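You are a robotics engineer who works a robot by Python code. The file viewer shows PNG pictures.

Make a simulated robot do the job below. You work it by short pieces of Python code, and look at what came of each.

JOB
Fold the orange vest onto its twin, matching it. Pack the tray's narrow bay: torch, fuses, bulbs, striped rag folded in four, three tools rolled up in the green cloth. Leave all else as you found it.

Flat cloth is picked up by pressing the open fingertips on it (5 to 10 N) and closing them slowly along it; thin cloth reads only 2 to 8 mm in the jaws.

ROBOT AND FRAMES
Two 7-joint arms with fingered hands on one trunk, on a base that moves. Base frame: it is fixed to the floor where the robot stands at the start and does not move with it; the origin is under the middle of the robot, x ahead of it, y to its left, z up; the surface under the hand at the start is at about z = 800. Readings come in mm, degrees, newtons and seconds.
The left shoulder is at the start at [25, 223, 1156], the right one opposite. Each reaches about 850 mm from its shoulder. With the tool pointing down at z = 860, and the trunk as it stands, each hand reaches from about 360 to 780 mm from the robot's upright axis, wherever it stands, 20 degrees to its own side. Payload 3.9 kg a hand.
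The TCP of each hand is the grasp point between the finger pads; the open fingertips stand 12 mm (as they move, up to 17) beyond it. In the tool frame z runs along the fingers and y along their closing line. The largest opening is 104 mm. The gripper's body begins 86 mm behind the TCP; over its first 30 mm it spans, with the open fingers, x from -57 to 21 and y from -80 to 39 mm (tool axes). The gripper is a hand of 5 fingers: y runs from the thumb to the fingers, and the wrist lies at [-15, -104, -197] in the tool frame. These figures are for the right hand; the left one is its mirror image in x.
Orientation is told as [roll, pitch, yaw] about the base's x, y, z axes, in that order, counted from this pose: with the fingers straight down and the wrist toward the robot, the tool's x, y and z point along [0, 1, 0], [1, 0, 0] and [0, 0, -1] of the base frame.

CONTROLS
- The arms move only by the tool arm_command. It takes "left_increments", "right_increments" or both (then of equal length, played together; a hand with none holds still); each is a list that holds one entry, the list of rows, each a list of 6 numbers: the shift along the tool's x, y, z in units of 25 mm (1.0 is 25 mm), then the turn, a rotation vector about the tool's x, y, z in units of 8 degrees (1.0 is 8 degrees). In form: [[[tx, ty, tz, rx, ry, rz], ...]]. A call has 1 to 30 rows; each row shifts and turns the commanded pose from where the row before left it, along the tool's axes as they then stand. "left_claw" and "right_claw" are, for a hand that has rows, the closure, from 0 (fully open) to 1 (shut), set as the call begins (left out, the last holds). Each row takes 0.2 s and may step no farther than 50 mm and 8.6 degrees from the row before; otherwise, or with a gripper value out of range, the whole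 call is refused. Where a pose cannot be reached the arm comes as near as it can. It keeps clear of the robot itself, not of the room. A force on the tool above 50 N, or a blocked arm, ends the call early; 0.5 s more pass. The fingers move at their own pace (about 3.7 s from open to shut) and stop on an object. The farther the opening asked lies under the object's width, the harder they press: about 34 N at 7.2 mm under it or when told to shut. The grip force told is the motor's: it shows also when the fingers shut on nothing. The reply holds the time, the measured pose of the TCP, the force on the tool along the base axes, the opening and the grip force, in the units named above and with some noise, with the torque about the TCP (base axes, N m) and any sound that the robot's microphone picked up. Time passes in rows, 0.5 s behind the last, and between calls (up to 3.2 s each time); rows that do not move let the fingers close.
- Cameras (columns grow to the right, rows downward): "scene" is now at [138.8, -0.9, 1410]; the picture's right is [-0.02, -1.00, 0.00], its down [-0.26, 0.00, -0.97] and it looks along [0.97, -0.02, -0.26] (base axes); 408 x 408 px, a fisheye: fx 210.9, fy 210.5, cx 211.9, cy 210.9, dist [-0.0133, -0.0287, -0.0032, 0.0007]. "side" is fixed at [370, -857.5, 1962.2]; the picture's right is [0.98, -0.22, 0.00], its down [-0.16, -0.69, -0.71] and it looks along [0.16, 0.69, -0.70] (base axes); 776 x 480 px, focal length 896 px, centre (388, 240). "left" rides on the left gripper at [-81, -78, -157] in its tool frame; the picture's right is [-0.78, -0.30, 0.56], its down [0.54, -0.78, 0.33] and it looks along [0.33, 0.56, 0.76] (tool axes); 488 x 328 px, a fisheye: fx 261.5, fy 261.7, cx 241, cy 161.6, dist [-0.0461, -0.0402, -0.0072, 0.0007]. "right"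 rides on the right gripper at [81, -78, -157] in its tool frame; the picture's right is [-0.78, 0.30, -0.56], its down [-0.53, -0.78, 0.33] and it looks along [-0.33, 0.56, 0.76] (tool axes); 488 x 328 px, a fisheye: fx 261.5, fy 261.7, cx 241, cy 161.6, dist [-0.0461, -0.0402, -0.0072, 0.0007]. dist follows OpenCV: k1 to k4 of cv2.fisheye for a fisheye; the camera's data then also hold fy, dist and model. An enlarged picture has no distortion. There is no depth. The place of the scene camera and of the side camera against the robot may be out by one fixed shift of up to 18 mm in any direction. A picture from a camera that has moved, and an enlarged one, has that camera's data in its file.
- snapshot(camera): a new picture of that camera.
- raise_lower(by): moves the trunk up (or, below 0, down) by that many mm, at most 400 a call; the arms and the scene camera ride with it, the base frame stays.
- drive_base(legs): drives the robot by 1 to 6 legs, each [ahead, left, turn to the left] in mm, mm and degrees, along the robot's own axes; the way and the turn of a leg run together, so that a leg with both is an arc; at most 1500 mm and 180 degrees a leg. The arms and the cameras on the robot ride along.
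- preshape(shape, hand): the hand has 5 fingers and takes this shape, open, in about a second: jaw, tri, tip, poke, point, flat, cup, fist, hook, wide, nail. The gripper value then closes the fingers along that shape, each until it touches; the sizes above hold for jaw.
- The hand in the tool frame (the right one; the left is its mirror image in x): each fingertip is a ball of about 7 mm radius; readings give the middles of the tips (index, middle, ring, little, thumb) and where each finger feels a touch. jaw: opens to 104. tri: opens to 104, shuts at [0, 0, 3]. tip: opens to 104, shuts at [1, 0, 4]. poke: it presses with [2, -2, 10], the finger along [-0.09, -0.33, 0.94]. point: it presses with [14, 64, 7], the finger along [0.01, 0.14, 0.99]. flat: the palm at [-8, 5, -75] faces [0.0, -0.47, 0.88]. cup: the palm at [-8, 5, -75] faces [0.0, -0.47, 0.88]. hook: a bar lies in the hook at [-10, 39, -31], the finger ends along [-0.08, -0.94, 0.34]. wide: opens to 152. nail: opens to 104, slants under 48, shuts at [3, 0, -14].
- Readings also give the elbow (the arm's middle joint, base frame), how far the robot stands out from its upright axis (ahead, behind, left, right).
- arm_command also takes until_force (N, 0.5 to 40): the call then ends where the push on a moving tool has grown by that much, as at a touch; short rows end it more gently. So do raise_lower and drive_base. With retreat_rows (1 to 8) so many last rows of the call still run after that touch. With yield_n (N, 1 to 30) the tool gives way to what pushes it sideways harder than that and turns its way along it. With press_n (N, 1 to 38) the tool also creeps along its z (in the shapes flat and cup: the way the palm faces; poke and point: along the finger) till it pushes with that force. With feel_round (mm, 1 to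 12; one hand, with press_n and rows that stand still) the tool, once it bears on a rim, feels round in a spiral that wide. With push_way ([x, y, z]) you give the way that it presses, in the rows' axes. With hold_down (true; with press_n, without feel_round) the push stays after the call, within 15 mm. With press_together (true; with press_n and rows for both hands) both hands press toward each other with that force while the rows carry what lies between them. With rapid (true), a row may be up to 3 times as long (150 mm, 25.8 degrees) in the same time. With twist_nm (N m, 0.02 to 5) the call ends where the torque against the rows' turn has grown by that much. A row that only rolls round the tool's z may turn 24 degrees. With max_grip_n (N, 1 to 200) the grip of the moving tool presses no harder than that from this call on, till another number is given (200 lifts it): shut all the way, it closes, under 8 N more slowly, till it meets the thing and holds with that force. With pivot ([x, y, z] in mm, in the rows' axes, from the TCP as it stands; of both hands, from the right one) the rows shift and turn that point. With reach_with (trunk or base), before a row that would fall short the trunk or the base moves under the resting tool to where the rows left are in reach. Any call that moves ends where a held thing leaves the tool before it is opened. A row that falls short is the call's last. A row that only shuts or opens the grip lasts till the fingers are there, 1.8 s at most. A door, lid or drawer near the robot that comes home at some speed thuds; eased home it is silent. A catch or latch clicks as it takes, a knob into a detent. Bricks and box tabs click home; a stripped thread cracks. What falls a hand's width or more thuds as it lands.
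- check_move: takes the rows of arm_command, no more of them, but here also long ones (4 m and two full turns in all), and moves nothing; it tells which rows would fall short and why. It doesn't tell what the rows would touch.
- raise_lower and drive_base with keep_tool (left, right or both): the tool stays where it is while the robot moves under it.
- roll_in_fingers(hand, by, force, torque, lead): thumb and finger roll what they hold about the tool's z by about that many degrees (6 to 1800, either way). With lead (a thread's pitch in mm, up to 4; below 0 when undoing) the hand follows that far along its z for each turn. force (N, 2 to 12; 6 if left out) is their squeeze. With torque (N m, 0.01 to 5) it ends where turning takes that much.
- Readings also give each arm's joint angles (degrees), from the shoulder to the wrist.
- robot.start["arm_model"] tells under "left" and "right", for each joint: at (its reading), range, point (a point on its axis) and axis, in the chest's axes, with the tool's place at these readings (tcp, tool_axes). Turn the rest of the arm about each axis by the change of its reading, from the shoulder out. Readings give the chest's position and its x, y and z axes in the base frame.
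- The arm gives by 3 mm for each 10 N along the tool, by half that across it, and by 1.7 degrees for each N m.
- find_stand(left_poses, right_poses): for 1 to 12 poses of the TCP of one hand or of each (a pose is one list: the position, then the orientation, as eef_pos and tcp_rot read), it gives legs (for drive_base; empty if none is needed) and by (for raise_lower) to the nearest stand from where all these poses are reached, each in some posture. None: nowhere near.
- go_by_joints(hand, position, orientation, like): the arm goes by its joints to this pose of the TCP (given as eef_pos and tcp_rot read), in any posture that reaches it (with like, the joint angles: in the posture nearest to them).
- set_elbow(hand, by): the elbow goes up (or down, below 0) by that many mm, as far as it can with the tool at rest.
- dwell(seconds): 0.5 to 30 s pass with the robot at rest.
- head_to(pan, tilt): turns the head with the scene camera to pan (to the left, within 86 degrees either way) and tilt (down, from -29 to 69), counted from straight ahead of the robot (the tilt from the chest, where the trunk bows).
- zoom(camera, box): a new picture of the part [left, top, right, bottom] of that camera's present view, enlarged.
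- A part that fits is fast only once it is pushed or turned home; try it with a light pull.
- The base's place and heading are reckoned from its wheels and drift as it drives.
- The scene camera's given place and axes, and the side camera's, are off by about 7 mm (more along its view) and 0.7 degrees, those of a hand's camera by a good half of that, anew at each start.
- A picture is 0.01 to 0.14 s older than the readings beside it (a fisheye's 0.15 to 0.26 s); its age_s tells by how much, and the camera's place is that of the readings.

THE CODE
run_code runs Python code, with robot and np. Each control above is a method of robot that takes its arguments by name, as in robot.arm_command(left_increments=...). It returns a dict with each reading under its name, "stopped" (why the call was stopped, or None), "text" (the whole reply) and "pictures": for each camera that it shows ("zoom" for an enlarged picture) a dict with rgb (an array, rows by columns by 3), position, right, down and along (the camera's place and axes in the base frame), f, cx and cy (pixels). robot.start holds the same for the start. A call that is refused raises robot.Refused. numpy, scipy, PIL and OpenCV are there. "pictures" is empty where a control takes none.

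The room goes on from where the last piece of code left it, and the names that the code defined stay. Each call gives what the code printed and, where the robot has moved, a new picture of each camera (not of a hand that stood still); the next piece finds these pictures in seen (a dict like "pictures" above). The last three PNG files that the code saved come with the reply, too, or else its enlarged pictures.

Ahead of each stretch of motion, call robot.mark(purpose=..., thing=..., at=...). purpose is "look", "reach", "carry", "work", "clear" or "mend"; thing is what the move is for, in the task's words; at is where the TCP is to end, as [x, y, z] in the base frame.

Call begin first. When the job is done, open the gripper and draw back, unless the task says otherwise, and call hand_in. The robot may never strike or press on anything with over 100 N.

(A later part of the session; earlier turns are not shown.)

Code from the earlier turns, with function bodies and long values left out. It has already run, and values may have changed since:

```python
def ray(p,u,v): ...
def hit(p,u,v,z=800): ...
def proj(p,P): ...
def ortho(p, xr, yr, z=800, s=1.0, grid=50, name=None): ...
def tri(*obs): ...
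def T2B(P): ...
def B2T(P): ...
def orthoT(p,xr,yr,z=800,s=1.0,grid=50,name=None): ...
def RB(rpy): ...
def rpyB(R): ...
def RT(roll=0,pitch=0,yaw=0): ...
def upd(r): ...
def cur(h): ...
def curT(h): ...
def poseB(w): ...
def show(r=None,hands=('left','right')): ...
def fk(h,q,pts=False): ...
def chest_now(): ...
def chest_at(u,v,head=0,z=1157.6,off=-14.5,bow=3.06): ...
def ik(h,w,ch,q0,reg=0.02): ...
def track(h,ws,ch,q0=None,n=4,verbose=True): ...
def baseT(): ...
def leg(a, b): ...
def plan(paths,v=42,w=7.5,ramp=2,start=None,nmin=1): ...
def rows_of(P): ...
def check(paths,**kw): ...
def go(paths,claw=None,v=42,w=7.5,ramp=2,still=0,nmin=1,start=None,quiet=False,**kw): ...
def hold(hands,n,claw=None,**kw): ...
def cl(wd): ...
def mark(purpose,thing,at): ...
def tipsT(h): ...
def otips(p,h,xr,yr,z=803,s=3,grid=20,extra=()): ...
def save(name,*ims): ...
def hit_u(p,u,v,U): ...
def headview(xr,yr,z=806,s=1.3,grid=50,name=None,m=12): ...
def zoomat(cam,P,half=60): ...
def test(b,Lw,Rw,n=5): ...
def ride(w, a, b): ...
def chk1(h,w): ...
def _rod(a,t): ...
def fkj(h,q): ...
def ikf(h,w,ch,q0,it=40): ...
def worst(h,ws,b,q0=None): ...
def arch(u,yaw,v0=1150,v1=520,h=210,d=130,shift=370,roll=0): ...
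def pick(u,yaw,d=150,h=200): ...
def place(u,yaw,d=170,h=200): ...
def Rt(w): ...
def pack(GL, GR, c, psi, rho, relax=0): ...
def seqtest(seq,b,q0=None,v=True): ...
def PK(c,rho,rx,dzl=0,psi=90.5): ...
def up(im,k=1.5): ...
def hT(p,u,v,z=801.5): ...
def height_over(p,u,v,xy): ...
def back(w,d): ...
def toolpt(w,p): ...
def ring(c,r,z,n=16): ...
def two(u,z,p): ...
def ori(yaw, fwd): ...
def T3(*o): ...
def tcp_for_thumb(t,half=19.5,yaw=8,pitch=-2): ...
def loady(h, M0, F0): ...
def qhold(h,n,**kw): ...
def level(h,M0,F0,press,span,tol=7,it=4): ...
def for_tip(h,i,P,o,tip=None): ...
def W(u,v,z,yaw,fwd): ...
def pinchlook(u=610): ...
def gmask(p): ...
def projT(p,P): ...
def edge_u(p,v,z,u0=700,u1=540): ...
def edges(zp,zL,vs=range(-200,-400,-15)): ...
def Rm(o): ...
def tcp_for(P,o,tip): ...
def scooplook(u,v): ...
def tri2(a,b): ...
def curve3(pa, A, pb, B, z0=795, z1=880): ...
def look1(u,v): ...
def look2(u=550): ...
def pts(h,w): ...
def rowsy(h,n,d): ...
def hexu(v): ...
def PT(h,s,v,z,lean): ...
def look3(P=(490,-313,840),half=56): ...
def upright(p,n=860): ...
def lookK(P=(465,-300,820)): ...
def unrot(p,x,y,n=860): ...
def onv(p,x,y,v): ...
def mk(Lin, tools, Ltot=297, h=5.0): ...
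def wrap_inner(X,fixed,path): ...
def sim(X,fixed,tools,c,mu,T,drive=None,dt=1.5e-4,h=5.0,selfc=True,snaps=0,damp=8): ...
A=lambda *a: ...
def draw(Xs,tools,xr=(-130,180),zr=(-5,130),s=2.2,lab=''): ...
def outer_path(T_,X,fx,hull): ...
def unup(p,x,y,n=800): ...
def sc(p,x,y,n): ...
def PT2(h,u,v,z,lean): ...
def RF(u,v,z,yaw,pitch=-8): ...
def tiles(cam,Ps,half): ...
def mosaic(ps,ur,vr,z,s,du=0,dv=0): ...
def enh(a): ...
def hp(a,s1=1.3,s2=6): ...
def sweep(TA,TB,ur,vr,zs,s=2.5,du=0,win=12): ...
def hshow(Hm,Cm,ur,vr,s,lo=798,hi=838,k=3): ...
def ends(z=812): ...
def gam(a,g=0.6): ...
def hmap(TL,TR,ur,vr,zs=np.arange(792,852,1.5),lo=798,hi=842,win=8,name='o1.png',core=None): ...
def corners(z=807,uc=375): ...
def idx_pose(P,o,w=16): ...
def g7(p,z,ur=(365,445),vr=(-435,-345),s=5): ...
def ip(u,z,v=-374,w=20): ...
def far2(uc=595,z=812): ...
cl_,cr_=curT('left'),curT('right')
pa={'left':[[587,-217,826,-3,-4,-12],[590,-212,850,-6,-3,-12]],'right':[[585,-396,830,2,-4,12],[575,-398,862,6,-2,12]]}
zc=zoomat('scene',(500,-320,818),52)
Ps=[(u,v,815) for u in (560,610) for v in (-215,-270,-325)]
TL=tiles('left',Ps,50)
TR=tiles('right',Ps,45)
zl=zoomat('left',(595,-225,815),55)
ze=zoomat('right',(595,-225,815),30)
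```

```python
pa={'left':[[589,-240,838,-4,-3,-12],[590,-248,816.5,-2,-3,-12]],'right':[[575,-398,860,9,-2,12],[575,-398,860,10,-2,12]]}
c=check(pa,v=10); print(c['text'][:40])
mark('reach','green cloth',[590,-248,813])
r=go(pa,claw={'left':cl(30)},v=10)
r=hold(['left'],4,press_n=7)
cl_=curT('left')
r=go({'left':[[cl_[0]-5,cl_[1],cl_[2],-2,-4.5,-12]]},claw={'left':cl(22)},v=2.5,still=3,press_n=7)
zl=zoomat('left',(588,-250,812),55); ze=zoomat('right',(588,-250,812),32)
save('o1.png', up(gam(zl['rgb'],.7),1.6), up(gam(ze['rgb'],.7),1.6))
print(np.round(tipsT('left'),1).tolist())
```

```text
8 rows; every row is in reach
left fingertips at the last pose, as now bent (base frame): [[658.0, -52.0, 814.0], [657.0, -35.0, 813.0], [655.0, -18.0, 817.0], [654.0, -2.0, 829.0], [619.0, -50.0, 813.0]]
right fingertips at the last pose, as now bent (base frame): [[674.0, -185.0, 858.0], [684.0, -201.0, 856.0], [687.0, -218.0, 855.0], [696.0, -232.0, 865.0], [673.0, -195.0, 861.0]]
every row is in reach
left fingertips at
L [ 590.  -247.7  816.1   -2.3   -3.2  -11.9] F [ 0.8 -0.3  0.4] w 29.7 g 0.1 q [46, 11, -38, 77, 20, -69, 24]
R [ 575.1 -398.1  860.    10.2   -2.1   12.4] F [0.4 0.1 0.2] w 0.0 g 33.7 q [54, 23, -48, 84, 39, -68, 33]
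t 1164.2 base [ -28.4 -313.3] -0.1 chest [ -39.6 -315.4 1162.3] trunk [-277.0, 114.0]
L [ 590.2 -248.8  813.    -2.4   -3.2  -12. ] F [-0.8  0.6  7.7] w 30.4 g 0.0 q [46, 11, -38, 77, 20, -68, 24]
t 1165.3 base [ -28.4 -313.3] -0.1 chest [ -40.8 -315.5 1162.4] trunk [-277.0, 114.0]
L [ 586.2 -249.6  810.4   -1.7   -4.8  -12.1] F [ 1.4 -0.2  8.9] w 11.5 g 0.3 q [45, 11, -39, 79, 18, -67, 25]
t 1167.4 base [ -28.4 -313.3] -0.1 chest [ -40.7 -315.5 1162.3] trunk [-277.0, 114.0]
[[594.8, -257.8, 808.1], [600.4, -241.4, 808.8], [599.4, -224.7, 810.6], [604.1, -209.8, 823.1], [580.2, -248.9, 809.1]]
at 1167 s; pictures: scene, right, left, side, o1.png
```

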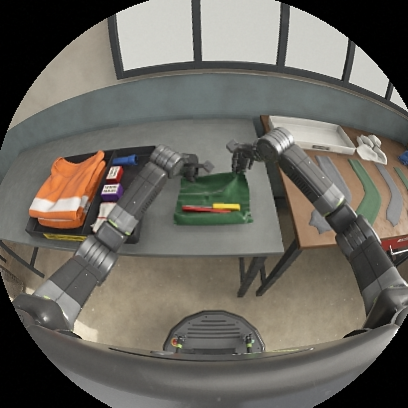

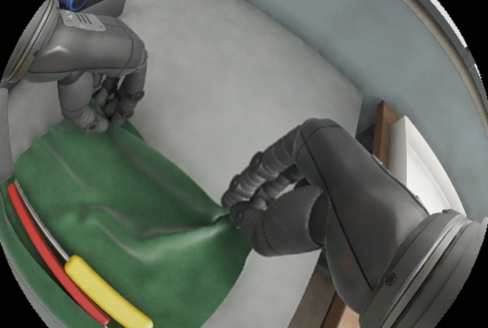

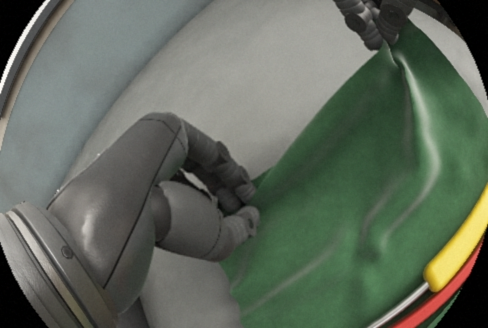

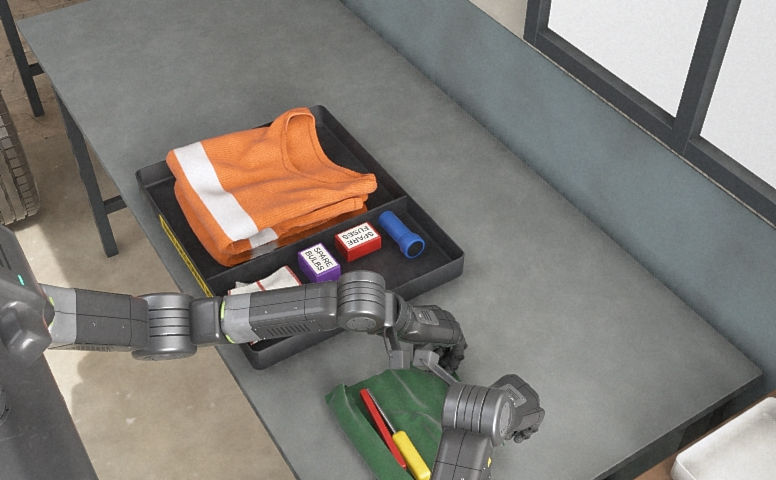

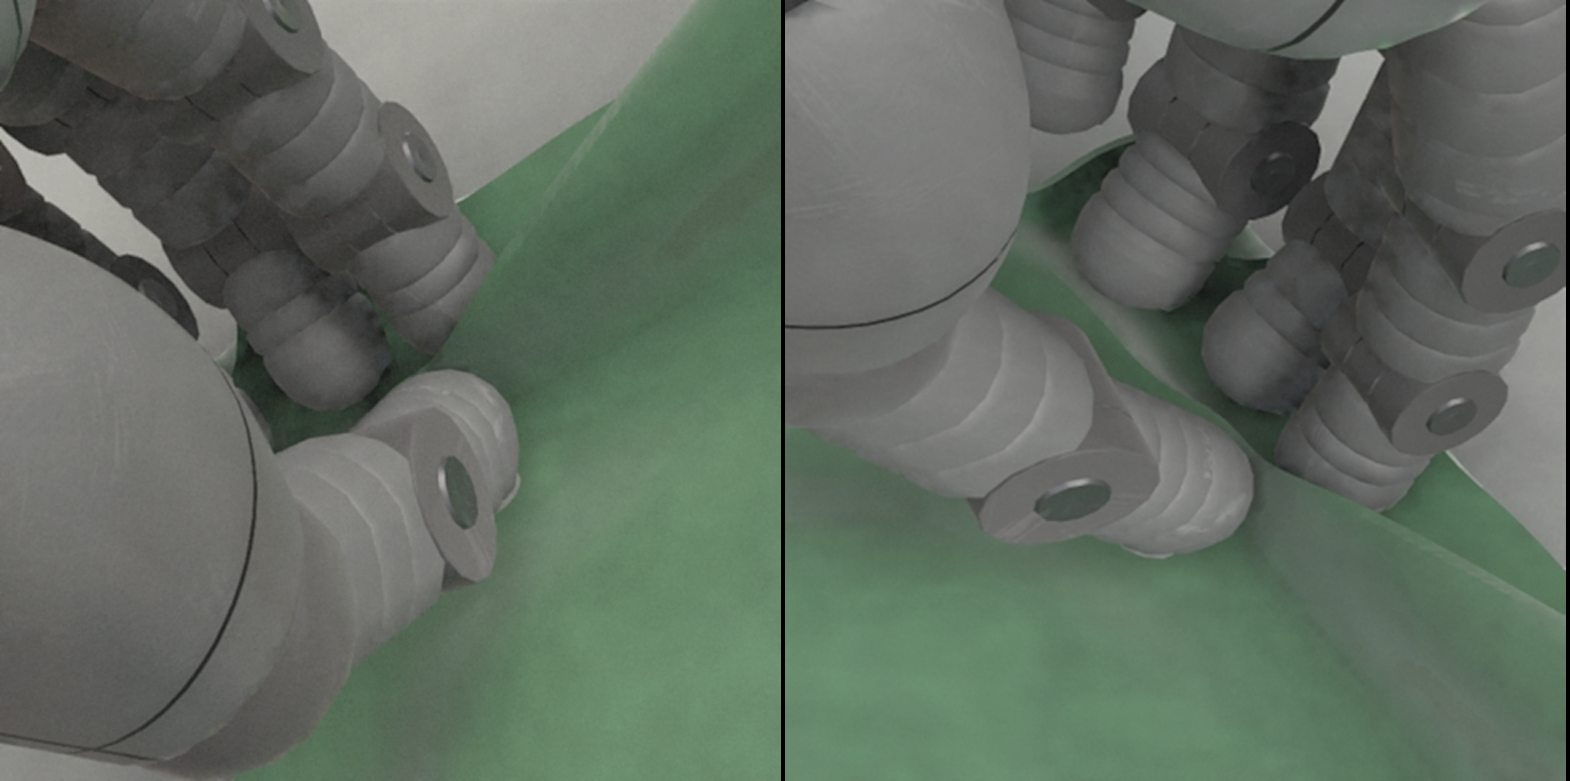

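```python
mark('work','green cloth',[575,-246,860])
r=hold(['left'],4,claw={'left':1.0},press_n=7)
zl=zoomat('left',(588,-250,812),55); ze=zoomat('right',(588,-250,812),32)
save('o1.png', up(gam(zl['rgb'],.7),1.6), up(gam(ze['rgb'],.7),1.6))
print(np.round(tipsT('left'),1).tolist())
r=go({'left':[[582,-248,830,-5,-3,-12],[572,-244,858,-8,-2,-12]]},v=9)
zl=zoomat('left',(575,-250,850),60); zc=zoomat('scene',(500,-320,828),52)
save('o2.png', up(gam(zl['rgb'],.7),1.6), up(gam(zc['rgb'],.7),2))
```

```text
L [ 585.7 -250.3  810.6   -1.8   -4.8  -12.2] F [-0.4 -1.3  7.6] w 3.9 g 34.3 q [45, 11, -39, 79, 18, -67, 25]
t 1169.0 base [ -28.4 -313.3] -0.1 chest [ -40.8 -315.5 1162.3] trunk [-277.0, 114.0]
[[595.1, -258.8, 807.8], [595.6, -241.1, 809.0], [596.8, -224.3, 809.8], [600.3, -209.8, 823.4], [587.2, -249.3, 811.6]]
L [ 571.8 -242.7  854.1   -8.    -1.6  -11.8] F [ 0.6 -0.3  0.2] w 2.3 g 34.0 q [46, 13, -34, 84, 27, -75, 25]
t 1173.0 base [ -28.4 -313.3] -0.1 chest [ -39.7 -315.3 1162.3] trunk [-277.0, 114.0]
at 1173 s; pictures: scene, left, side, o1.png, o2.png
```

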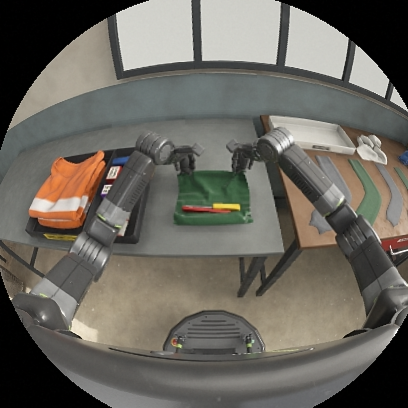

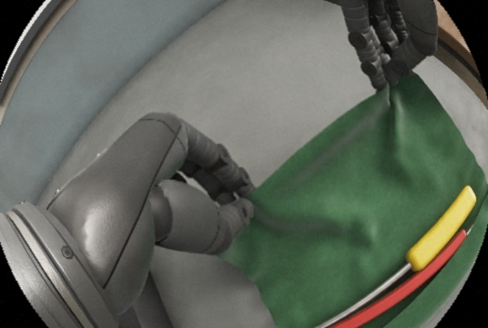

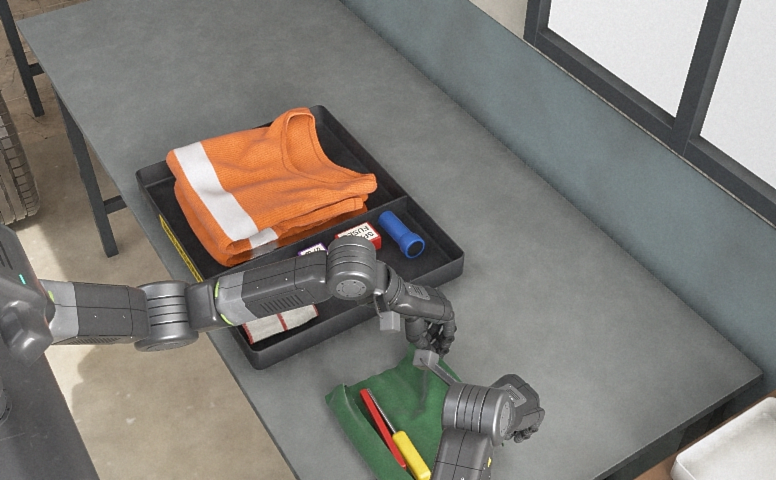

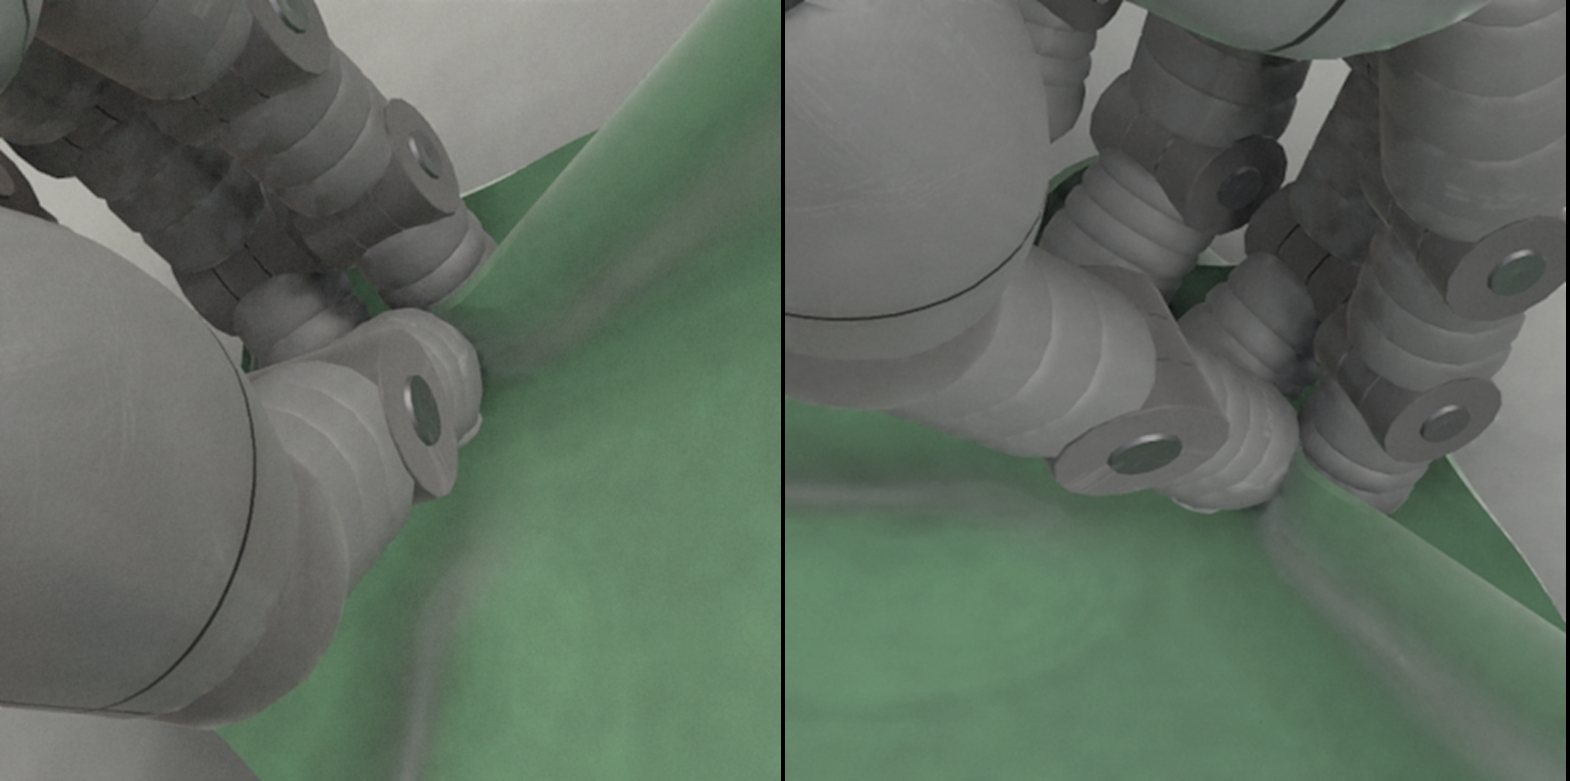

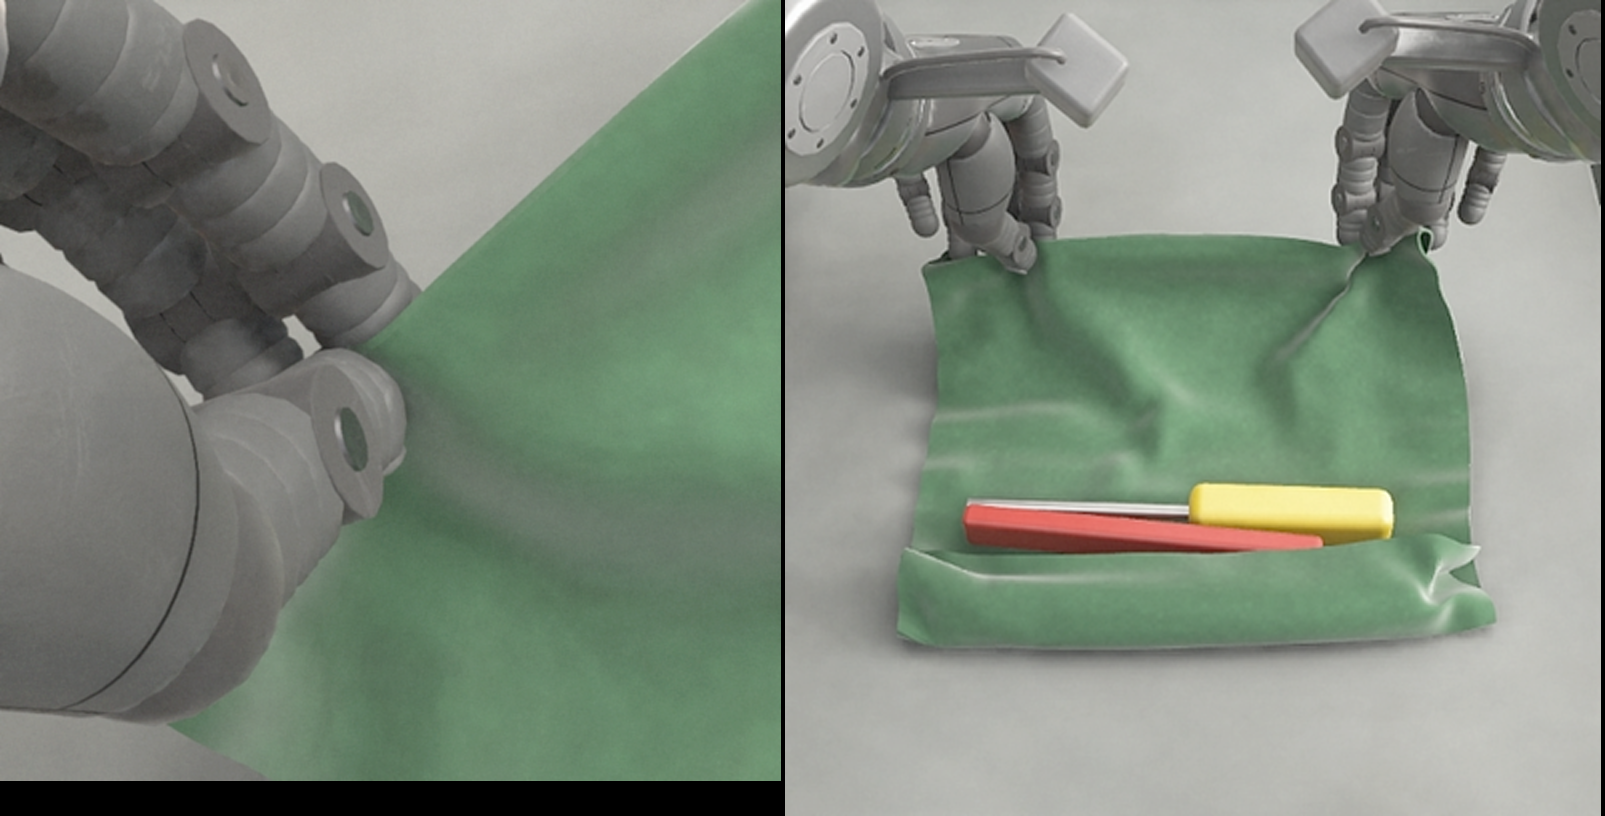

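```python
arc=[(531,908),(472,924),(411,903),(385,870)]
pa={'left':[[u,-244,z-2,-8,-2,-12] for u,z in arc],'right':[[u,-399,z+1,9,-2,12] for u,z in arc]}
c=check(pa,v=20); print(c['text'][:40])
mark('work','green cloth',[385,-244,868])
r=go(pa,v=18)
zl=zoomat('left',(420,-260,830),100); zr=zoomat('right',(420,-380,830),100); zc=zoomat('scene',(420,-320,828),48)
save('o1.png', up(gam(zl['rgb'],.7),1.6), up(gam(zr['rgb'],.7),1.6)); save('o2.png',up(gam(zc['rgb'],.7),2.2))
```

```text
14 rows; every row is in reach
left fingertips at the last pose, as now bent (base frame): [[454.0, -114.0, 865.0], [450.0, -97.0, 864.0], [443.0, -81.0, 864.0], [443.0, -64.0, 875.0], [444.0, -107.0, 869.0]]
right fingertips at the last pose, as now bent (base frame): [[494.0, -245.0, 869.0], [503.0, -262.0, 867.0], [506.0, -279.0, 867.0], [515.0, -293.0, 877.0], [493.0, -256.0, 872.0]]
every row is in reach
left fingertips at
L [ 385.3 -243.6  867.9   -7.9   -1.9  -12.1] F [ 0.4 -0.4  0.4] w 2.3 g 34.7 q [27, 23, -36, 127, 20, -93, 39]
R [ 384.2 -398.7  872.     9.3   -1.9   12. ] F [0.5 0.3 0.2] w 0.0 g 33.5 q [38, 36, -49, 128, 29, -85, 54]
t 1177.3 base [ -28.4 -313.3] -0.1 chest [ -41.3 -315.4 1162. ] trunk [-277.0, 114.0]
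at 1177 s; pictures: scene, right, left, side, o1.png, o2.png
```

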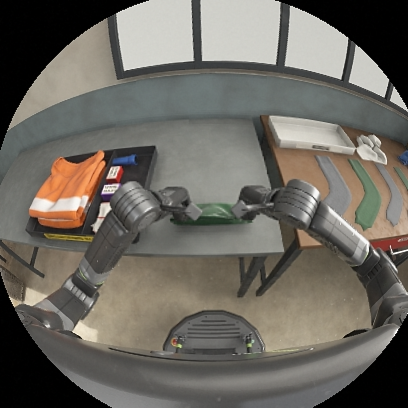

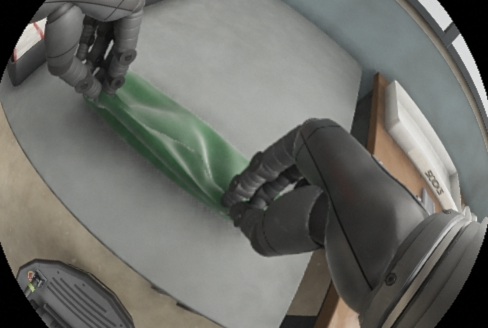

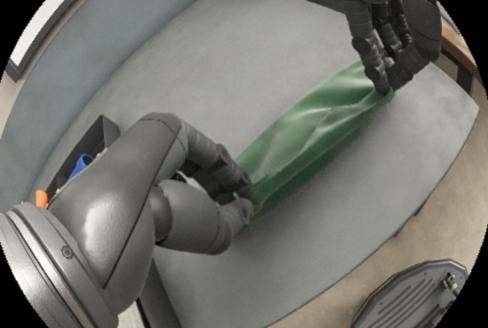

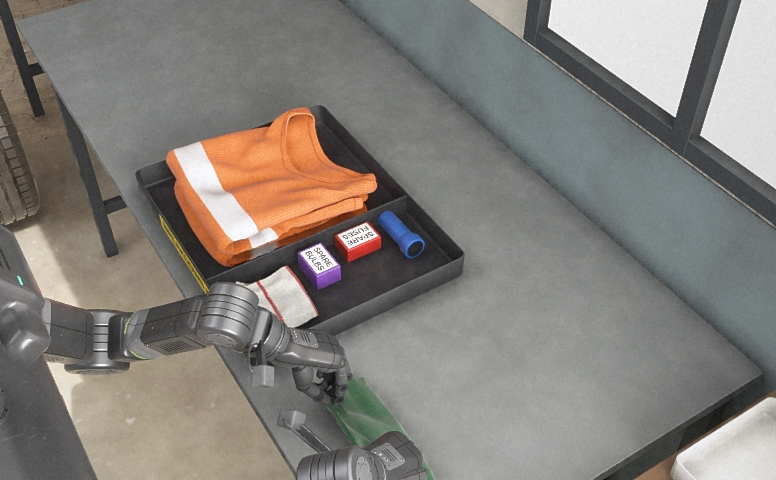

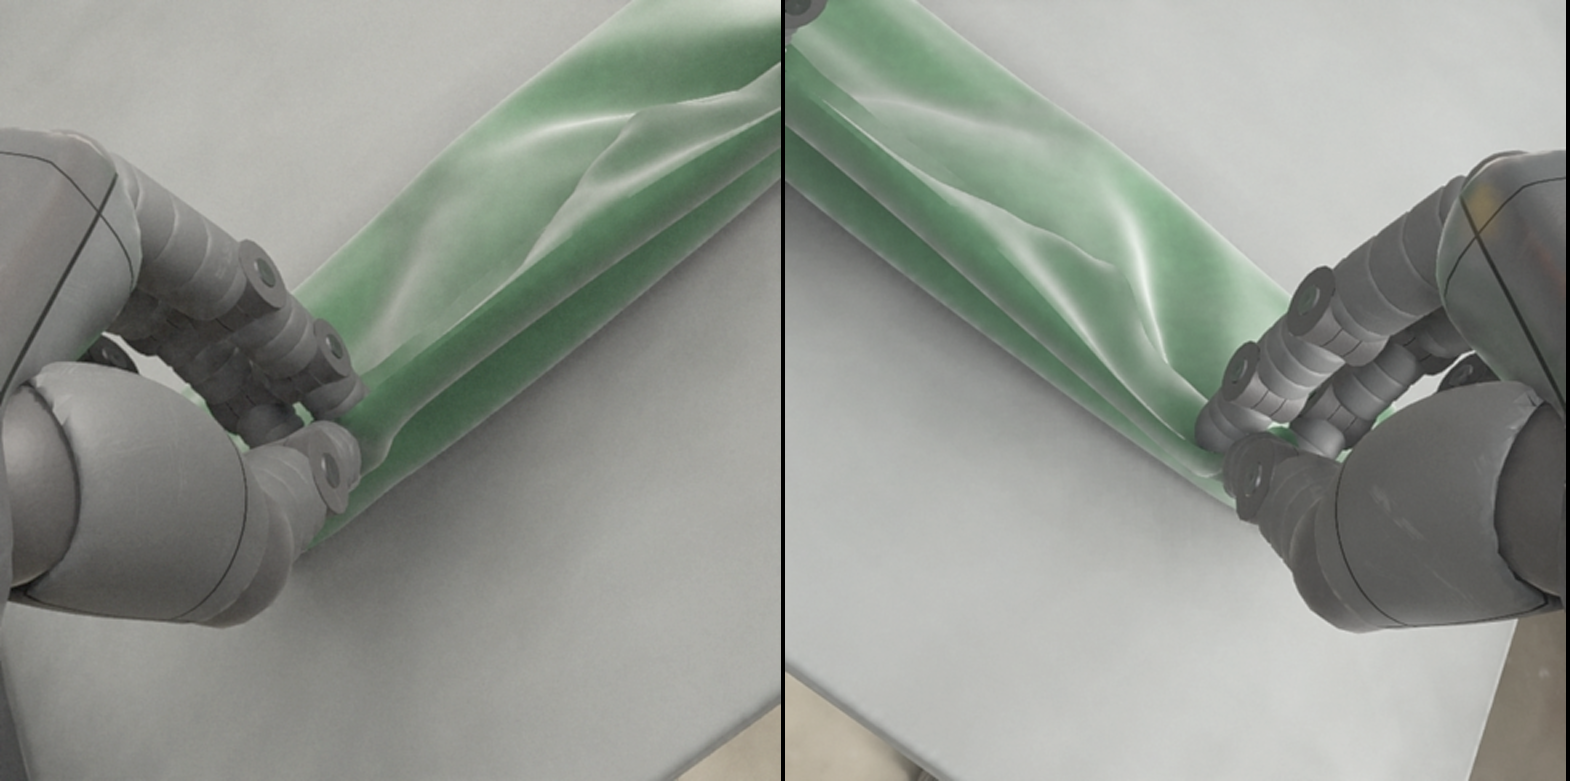

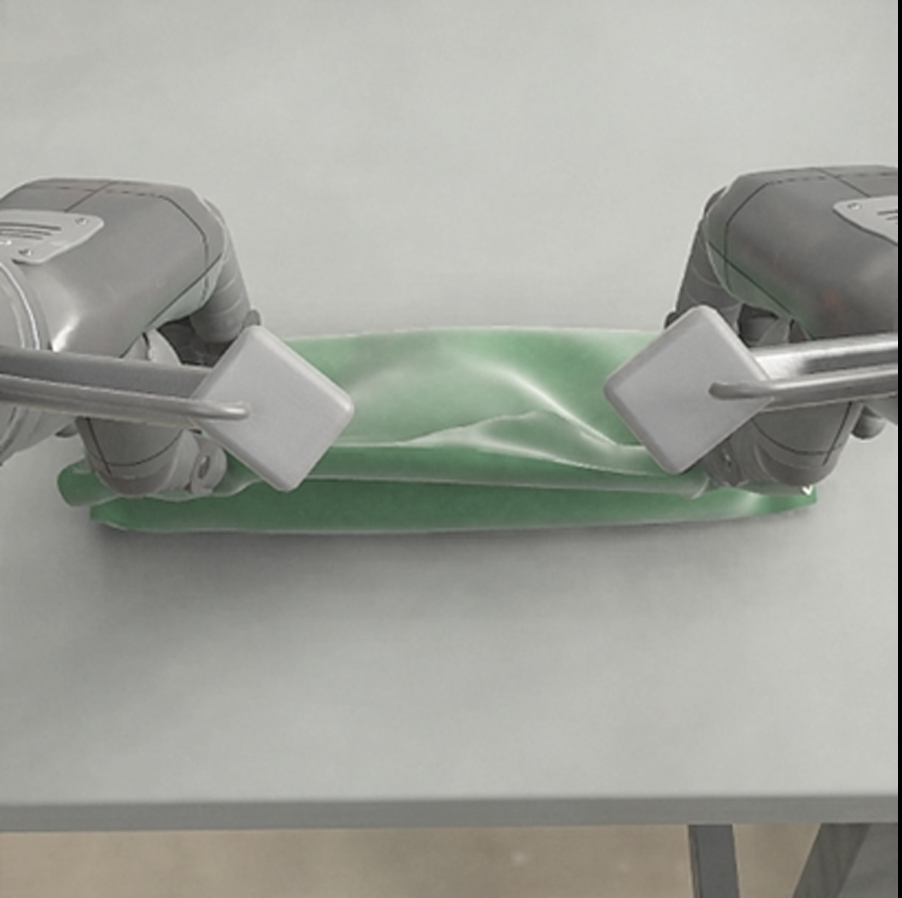

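```python
o0=orthoT(zc,(370,500),(-450,-180),z=812,s=3.2,grid=20)
pa={'left':[[374,-244,864,-8,-2,-12]],'right':[[374,-399,867,9,-2,12]]}
r=go(pa,v=4)
zc=zoomat('scene',(420,-320,828),48); zl=zoomat('left',(420,-300,830),100); zr=zoomat('right',(420,-340,830),100)
o1=orthoT(zc,(370,500),(-450,-180),z=812,s=3.2,grid=20)
save('o1.png',gam(o0,.7),gam(o1,.7)); save('o2.png', up(gam(zl['rgb'],.7),1.6), up(gam(zr['rgb'],.7),1.6))
```

```text
L [ 374.4 -244.3  864.1   -7.9   -1.9  -12.1] F [ 0.6 -0.5  0.5] w 2.3 g 34.4 q [25, 23, -37, 129, 19, -93, 41]
R [ 374.2 -398.7  867.2    8.8   -1.8   12. ] F [0.7 0.5 0.2] w 0.0 g 34.2 q [37, 37, -50, 130, 28, -85, 55]
t 1179.1 base [ -28.3 -313.3] -0.1 chest [ -41.6 -315.4 1162.9] trunk [-277.0, 114.0]
at 1179 s; pictures: scene, right, left, side, o1.png, o2.png
```

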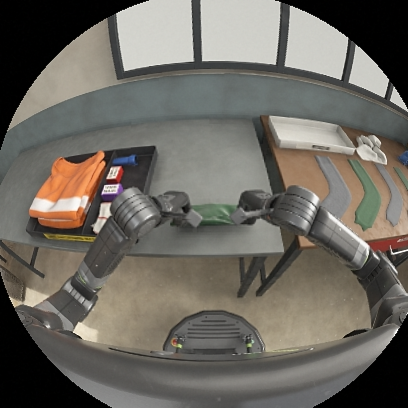

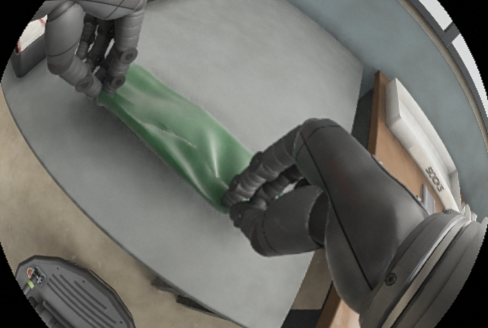

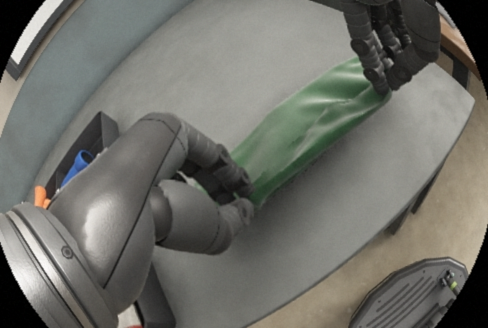

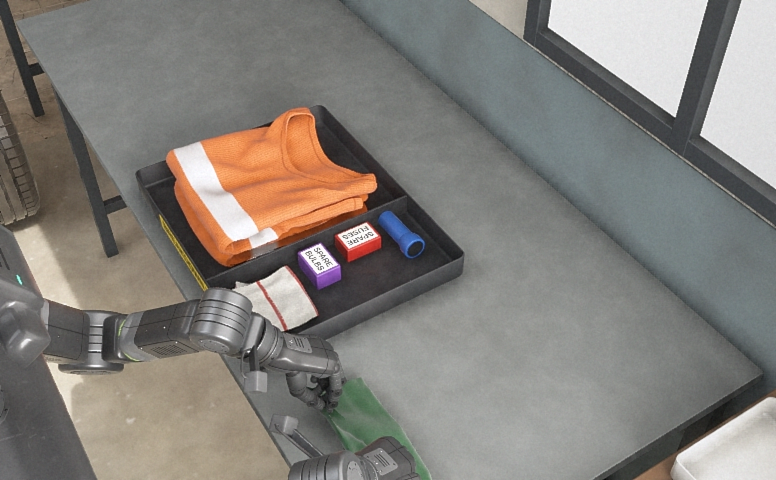

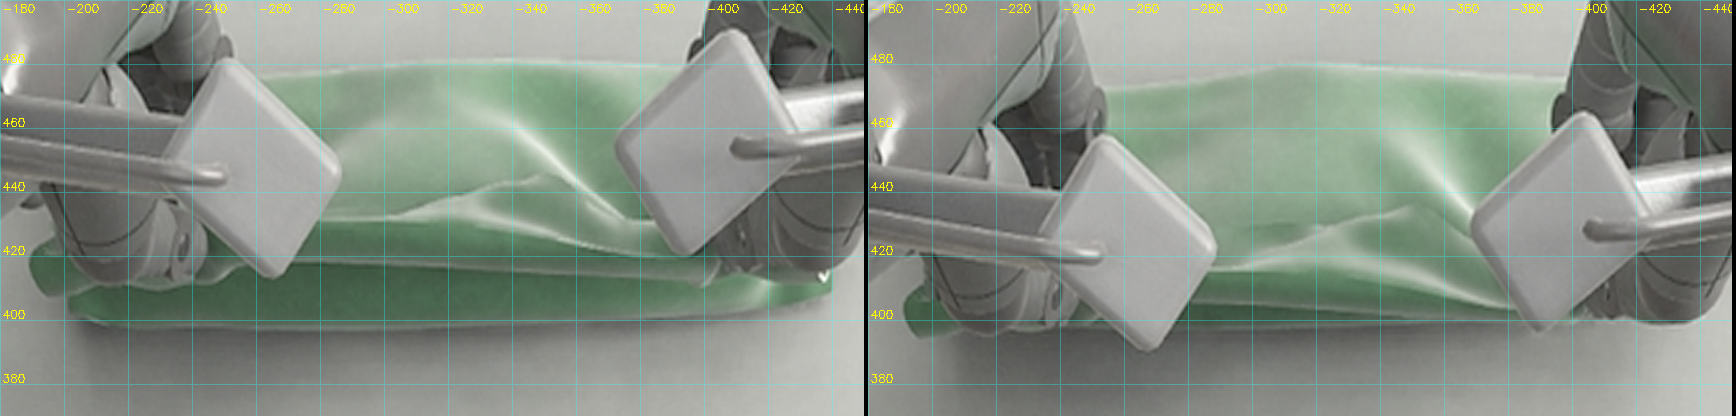

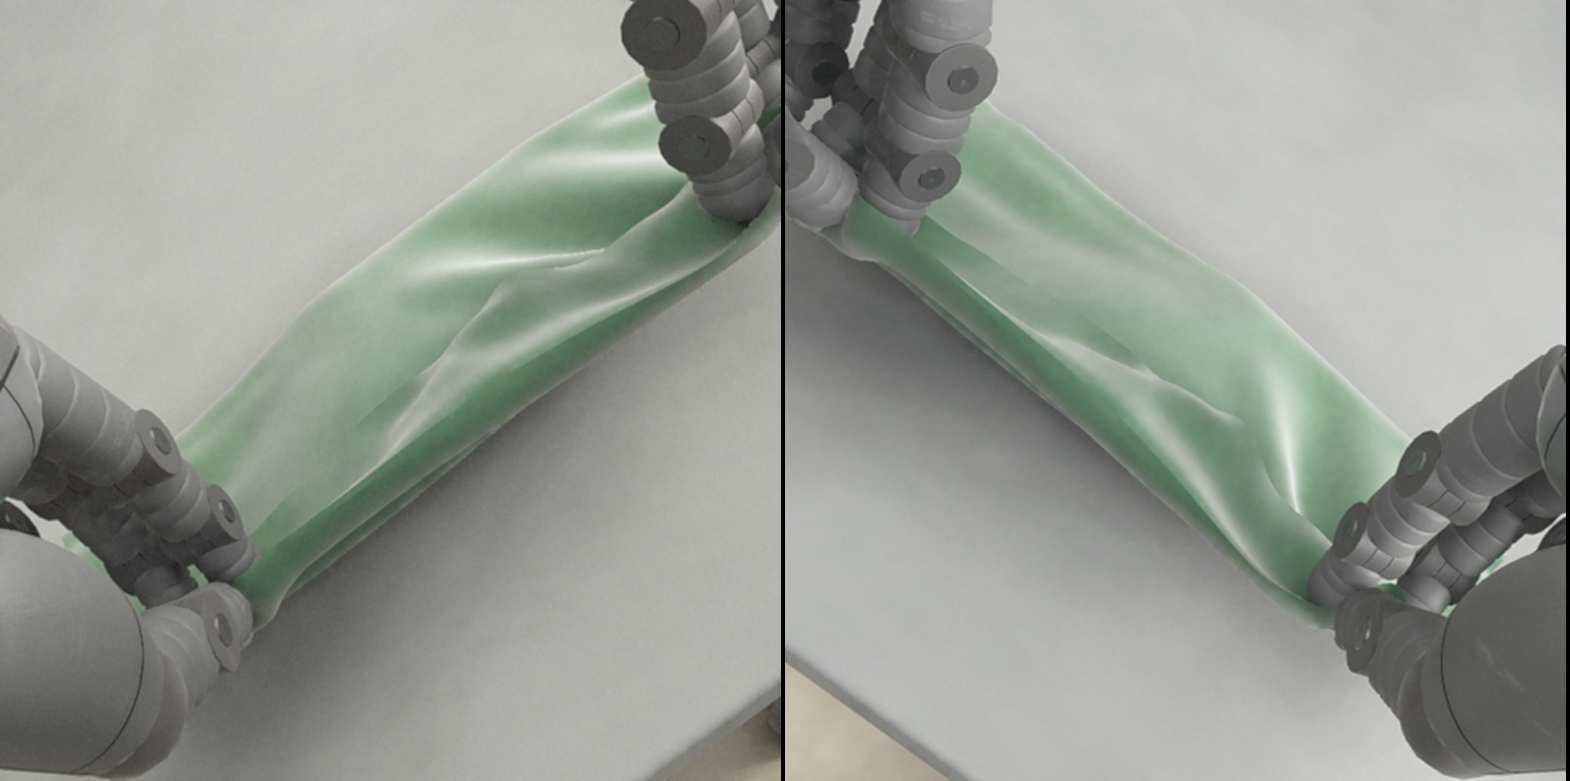

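```python
arc=[(369,848),(368,832),(372,817)]
pa={'left':[[u,-244,z,-6,-2,-12] for u,z in arc],'right':[[u,-399,z+1,7,-2,12] for u,z in arc]}
c=check(pa,v=10); print(c['text'][:40])
mark('work','green cloth',[372,-244,817])
r=go(pa,v=10)
r=hold(['left','right'],2,claw={'left':cl(16),'right':cl(16)})
zl=zoomat('left',(390,-260,815),80); zr=zoomat('right',(390,-380,815),80); zc=zoomat('scene',(420,-320,828),48)
save('o1.png', up(gam(zl['rgb'],.7),1.6), up(gam(zr['rgb'],.7),1.6)); save('o2.png',up(gam(zc['rgb'],.7),2.2))
print(np.round(tipsT('left'),1).tolist()); print(np.round(tipsT('right'),1).tolist())
```

```text
8 rows; every row is in reach
left fingertips at the last pose, as now bent (base frame): [[441.0, -119.0, 814.0], [437.0, -102.0, 813.0], [430.0, -86.0, 814.0], [431.0, -69.0, 825.0], [431.0, -113.0, 818.0]]
right fingertips at the last pose, as now bent (base frame): [[482.0, -250.0, 815.0], [492.0, -266.0, 813.0], [495.0, -283.0, 814.0], [504.0, -297.0, 824.0], [481.0, -260.0, 818.0]]
every row is in reach
left fingertips at
L [ 371.9 -244.   816.8   -5.9   -2.3  -12. ] F [ 0.4 -0.6  0.6] w 2.3 g 34.2 q [20, 25, -40, 125, 12, -85, 40]
R [ 372.1 -399.   817.9    6.9   -2.    11.6] F [0.6 0.4 0.4] w 0.0 g 34.1 q [32, 36, -54, 126, 20, -80, 55]
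t 1181.2 base [ -28.3 -313.3] -0.1 chest [ -41.8 -315.3 1162.9] trunk [-277.0, 114.0]
L [ 371.7 -243.7  816.9   -5.9   -2.4  -12. ] F [0.1 0.3 0.4] w 17.7 g 0.1 q [20, 25, -40, 125, 12, -85, 40]
R [ 372.  -399.1  818.1    6.9   -2.    11.5] F [0.3 0.1 0.3] w 15.6 g 0.0 q [32, 37, -54, 126, 20, -80, 55]
t 1182.5 base [ -28.4 -313.3] -0.1 chest [ -41.9 -315.3 1162.9] trunk [-277.0, 114.0]
[[385.7, -252.6, 814.4], [388.9, -236.8, 812.9], [392.0, -219.1, 813.9], [397.0, -203.9, 824.7], [356.5, -241.3, 813.4]]
[[385.6, -390.2, 815.1], [390.4, -406.7, 813.4], [393.2, -423.0, 815.1], [397.1, -438.4, 825.2], [356.0, -401.8, 815.0]]
at 1183 s; pictures: scene, right, left, side, o1.png, o2.png
```

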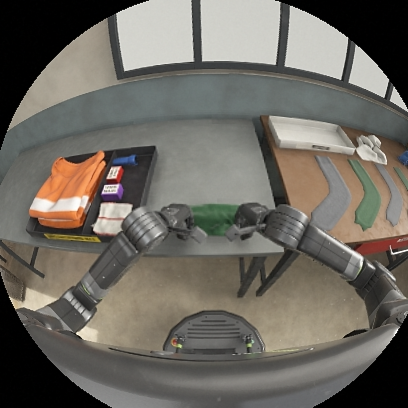

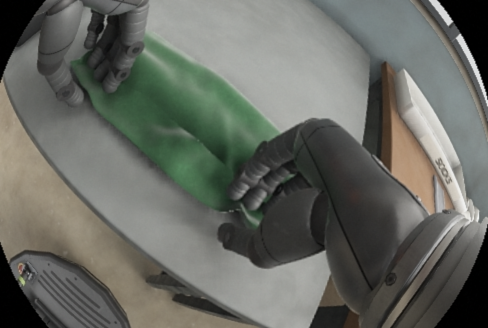

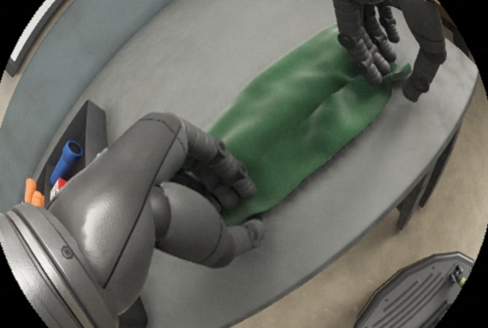

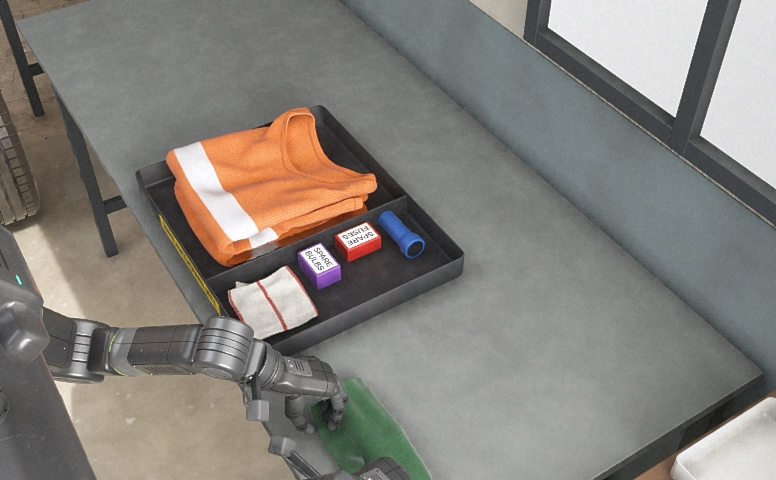

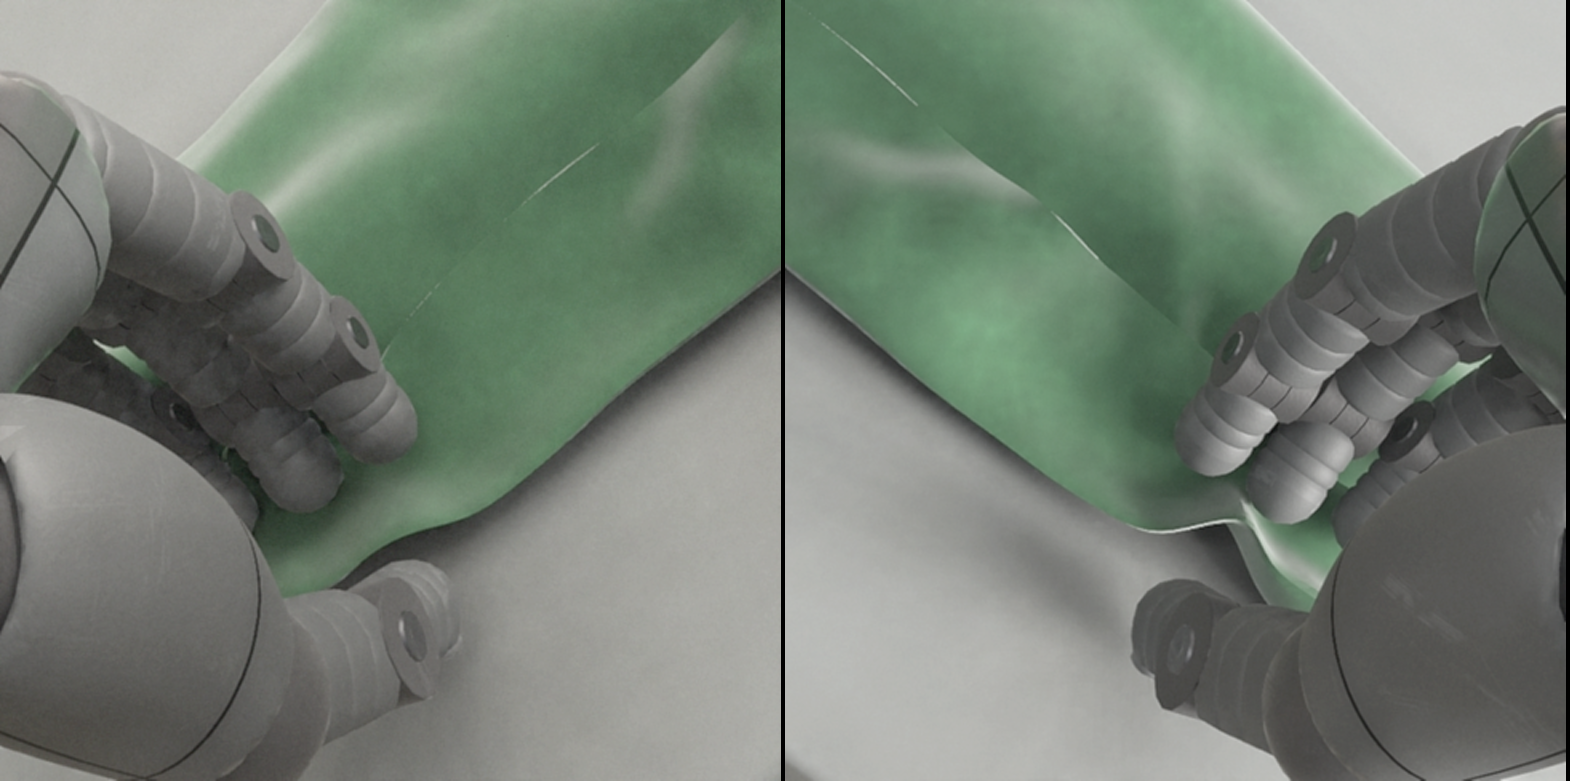

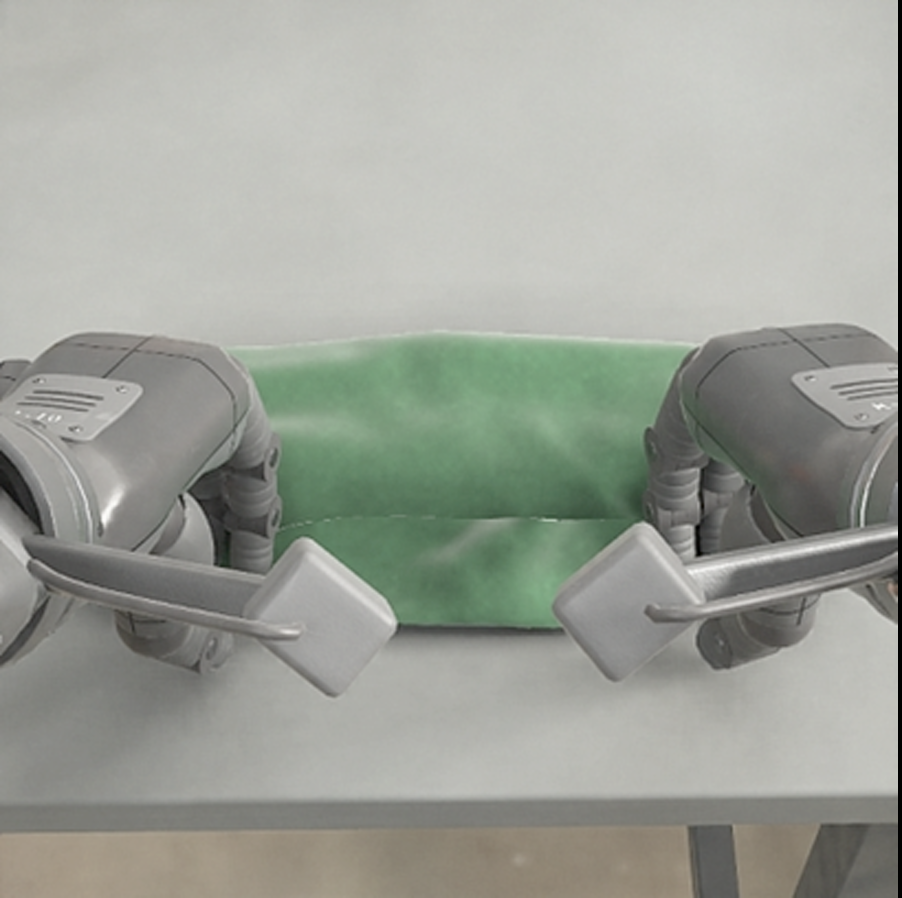

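```python
pa={'left':[[368,-244,815,-6,0,-12],[345,-244,813.5,-6,3,-12],[322,-243,814.5,-6,5,-12],[318,-238,840,-6,5,-10]],
    'right':[[368,-399,816,7,0,12],[345,-399,814.5,7,3,12],[322,-400,815.5,7,5,12],[318,-404,841,7,5,10]]}
c=check(pa,v=10); print(c['text'][:200])
```

```text
10 rows; every row is in reach
left fingertips at the last pose, as now bent (base frame): [[393.0, -130.0, 835.0], [390.0, -113.0, 833.0], [388.0, -96.0, 836.0], [388.0, -79.0, 846.0], [362.0, -128.0, 838.0]]
right fingertips at the last pose, as now bent (base frame): [[440.0, -269.0, 836.0], [449.0, -284.0, 833.0], [457.0, -299.0, 835.0], [467.0, -312.0, 845.0], [416.0, -290.0, 838.0]]
every row is in reach
left fingertips at the last pose, as now bent (base frame): [[393.0, -130.0, 835.0], [390.0, -113.0, 833.0], [388.0, -96.0, 836.0], [388.0, -79.0, 846.0], [362.0, -128.0, 838.0]]
at 1183 s; pictures: scene, side
```

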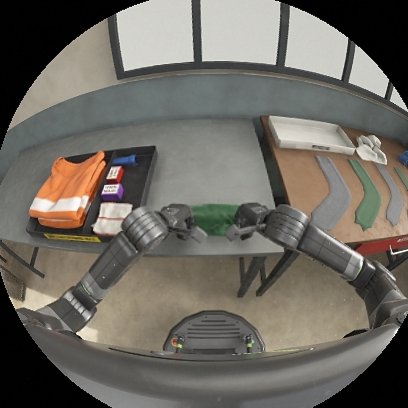

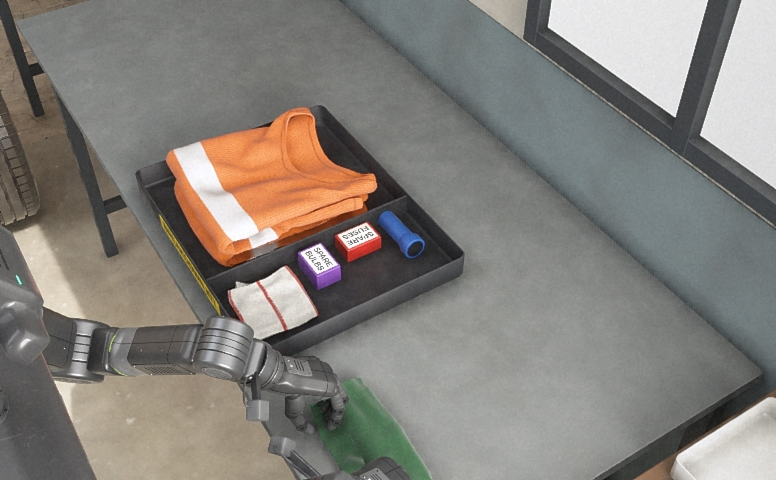

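```python
pa={'left':[[366,-244,816.3,-6,-1,-12],[338,-244,816.3,-6,1,-12]],
    'right':[[366,-399,817,7,-1,12],[338,-399,817,7,1,12]]}
mark('work','green cloth',[338,-244,816])
r=go(pa,v=8)
zl=zoomat('left',(370,-270,815),90); zr=zoomat('right',(370,-370,815),90); zc=zoomat('scene',(400,-320,818),48)
save('o1.png', up(gam(zl['rgb'],.7),1.6), up(gam(zr['rgb'],.7),1.6)); save('o2.png',up(gam(zc['rgb'],.7),2.2))
```

```text
L [ 337.8 -244.6  816.2   -6.1    1.   -11.9] F [ 0.2 -0.4  0.7] w 17.9 g 0.1 q [18, 25, -41, 130, 12, -90, 42]
R [ 338.7 -398.7  816.9    7.     0.5   12.1] F [0.3 0.1 0.4] w 15.6 g 0.1 q [31, 38, -55, 131, 20, -83, 58]
t 1184.3 base [ -28.3 -313.3] -0.1 chest [ -42.  -315.4 1162.3] trunk [-277.0, 114.0]
at 1184 s; pictures: scene, right, left, side, o1.png, o2.png
```

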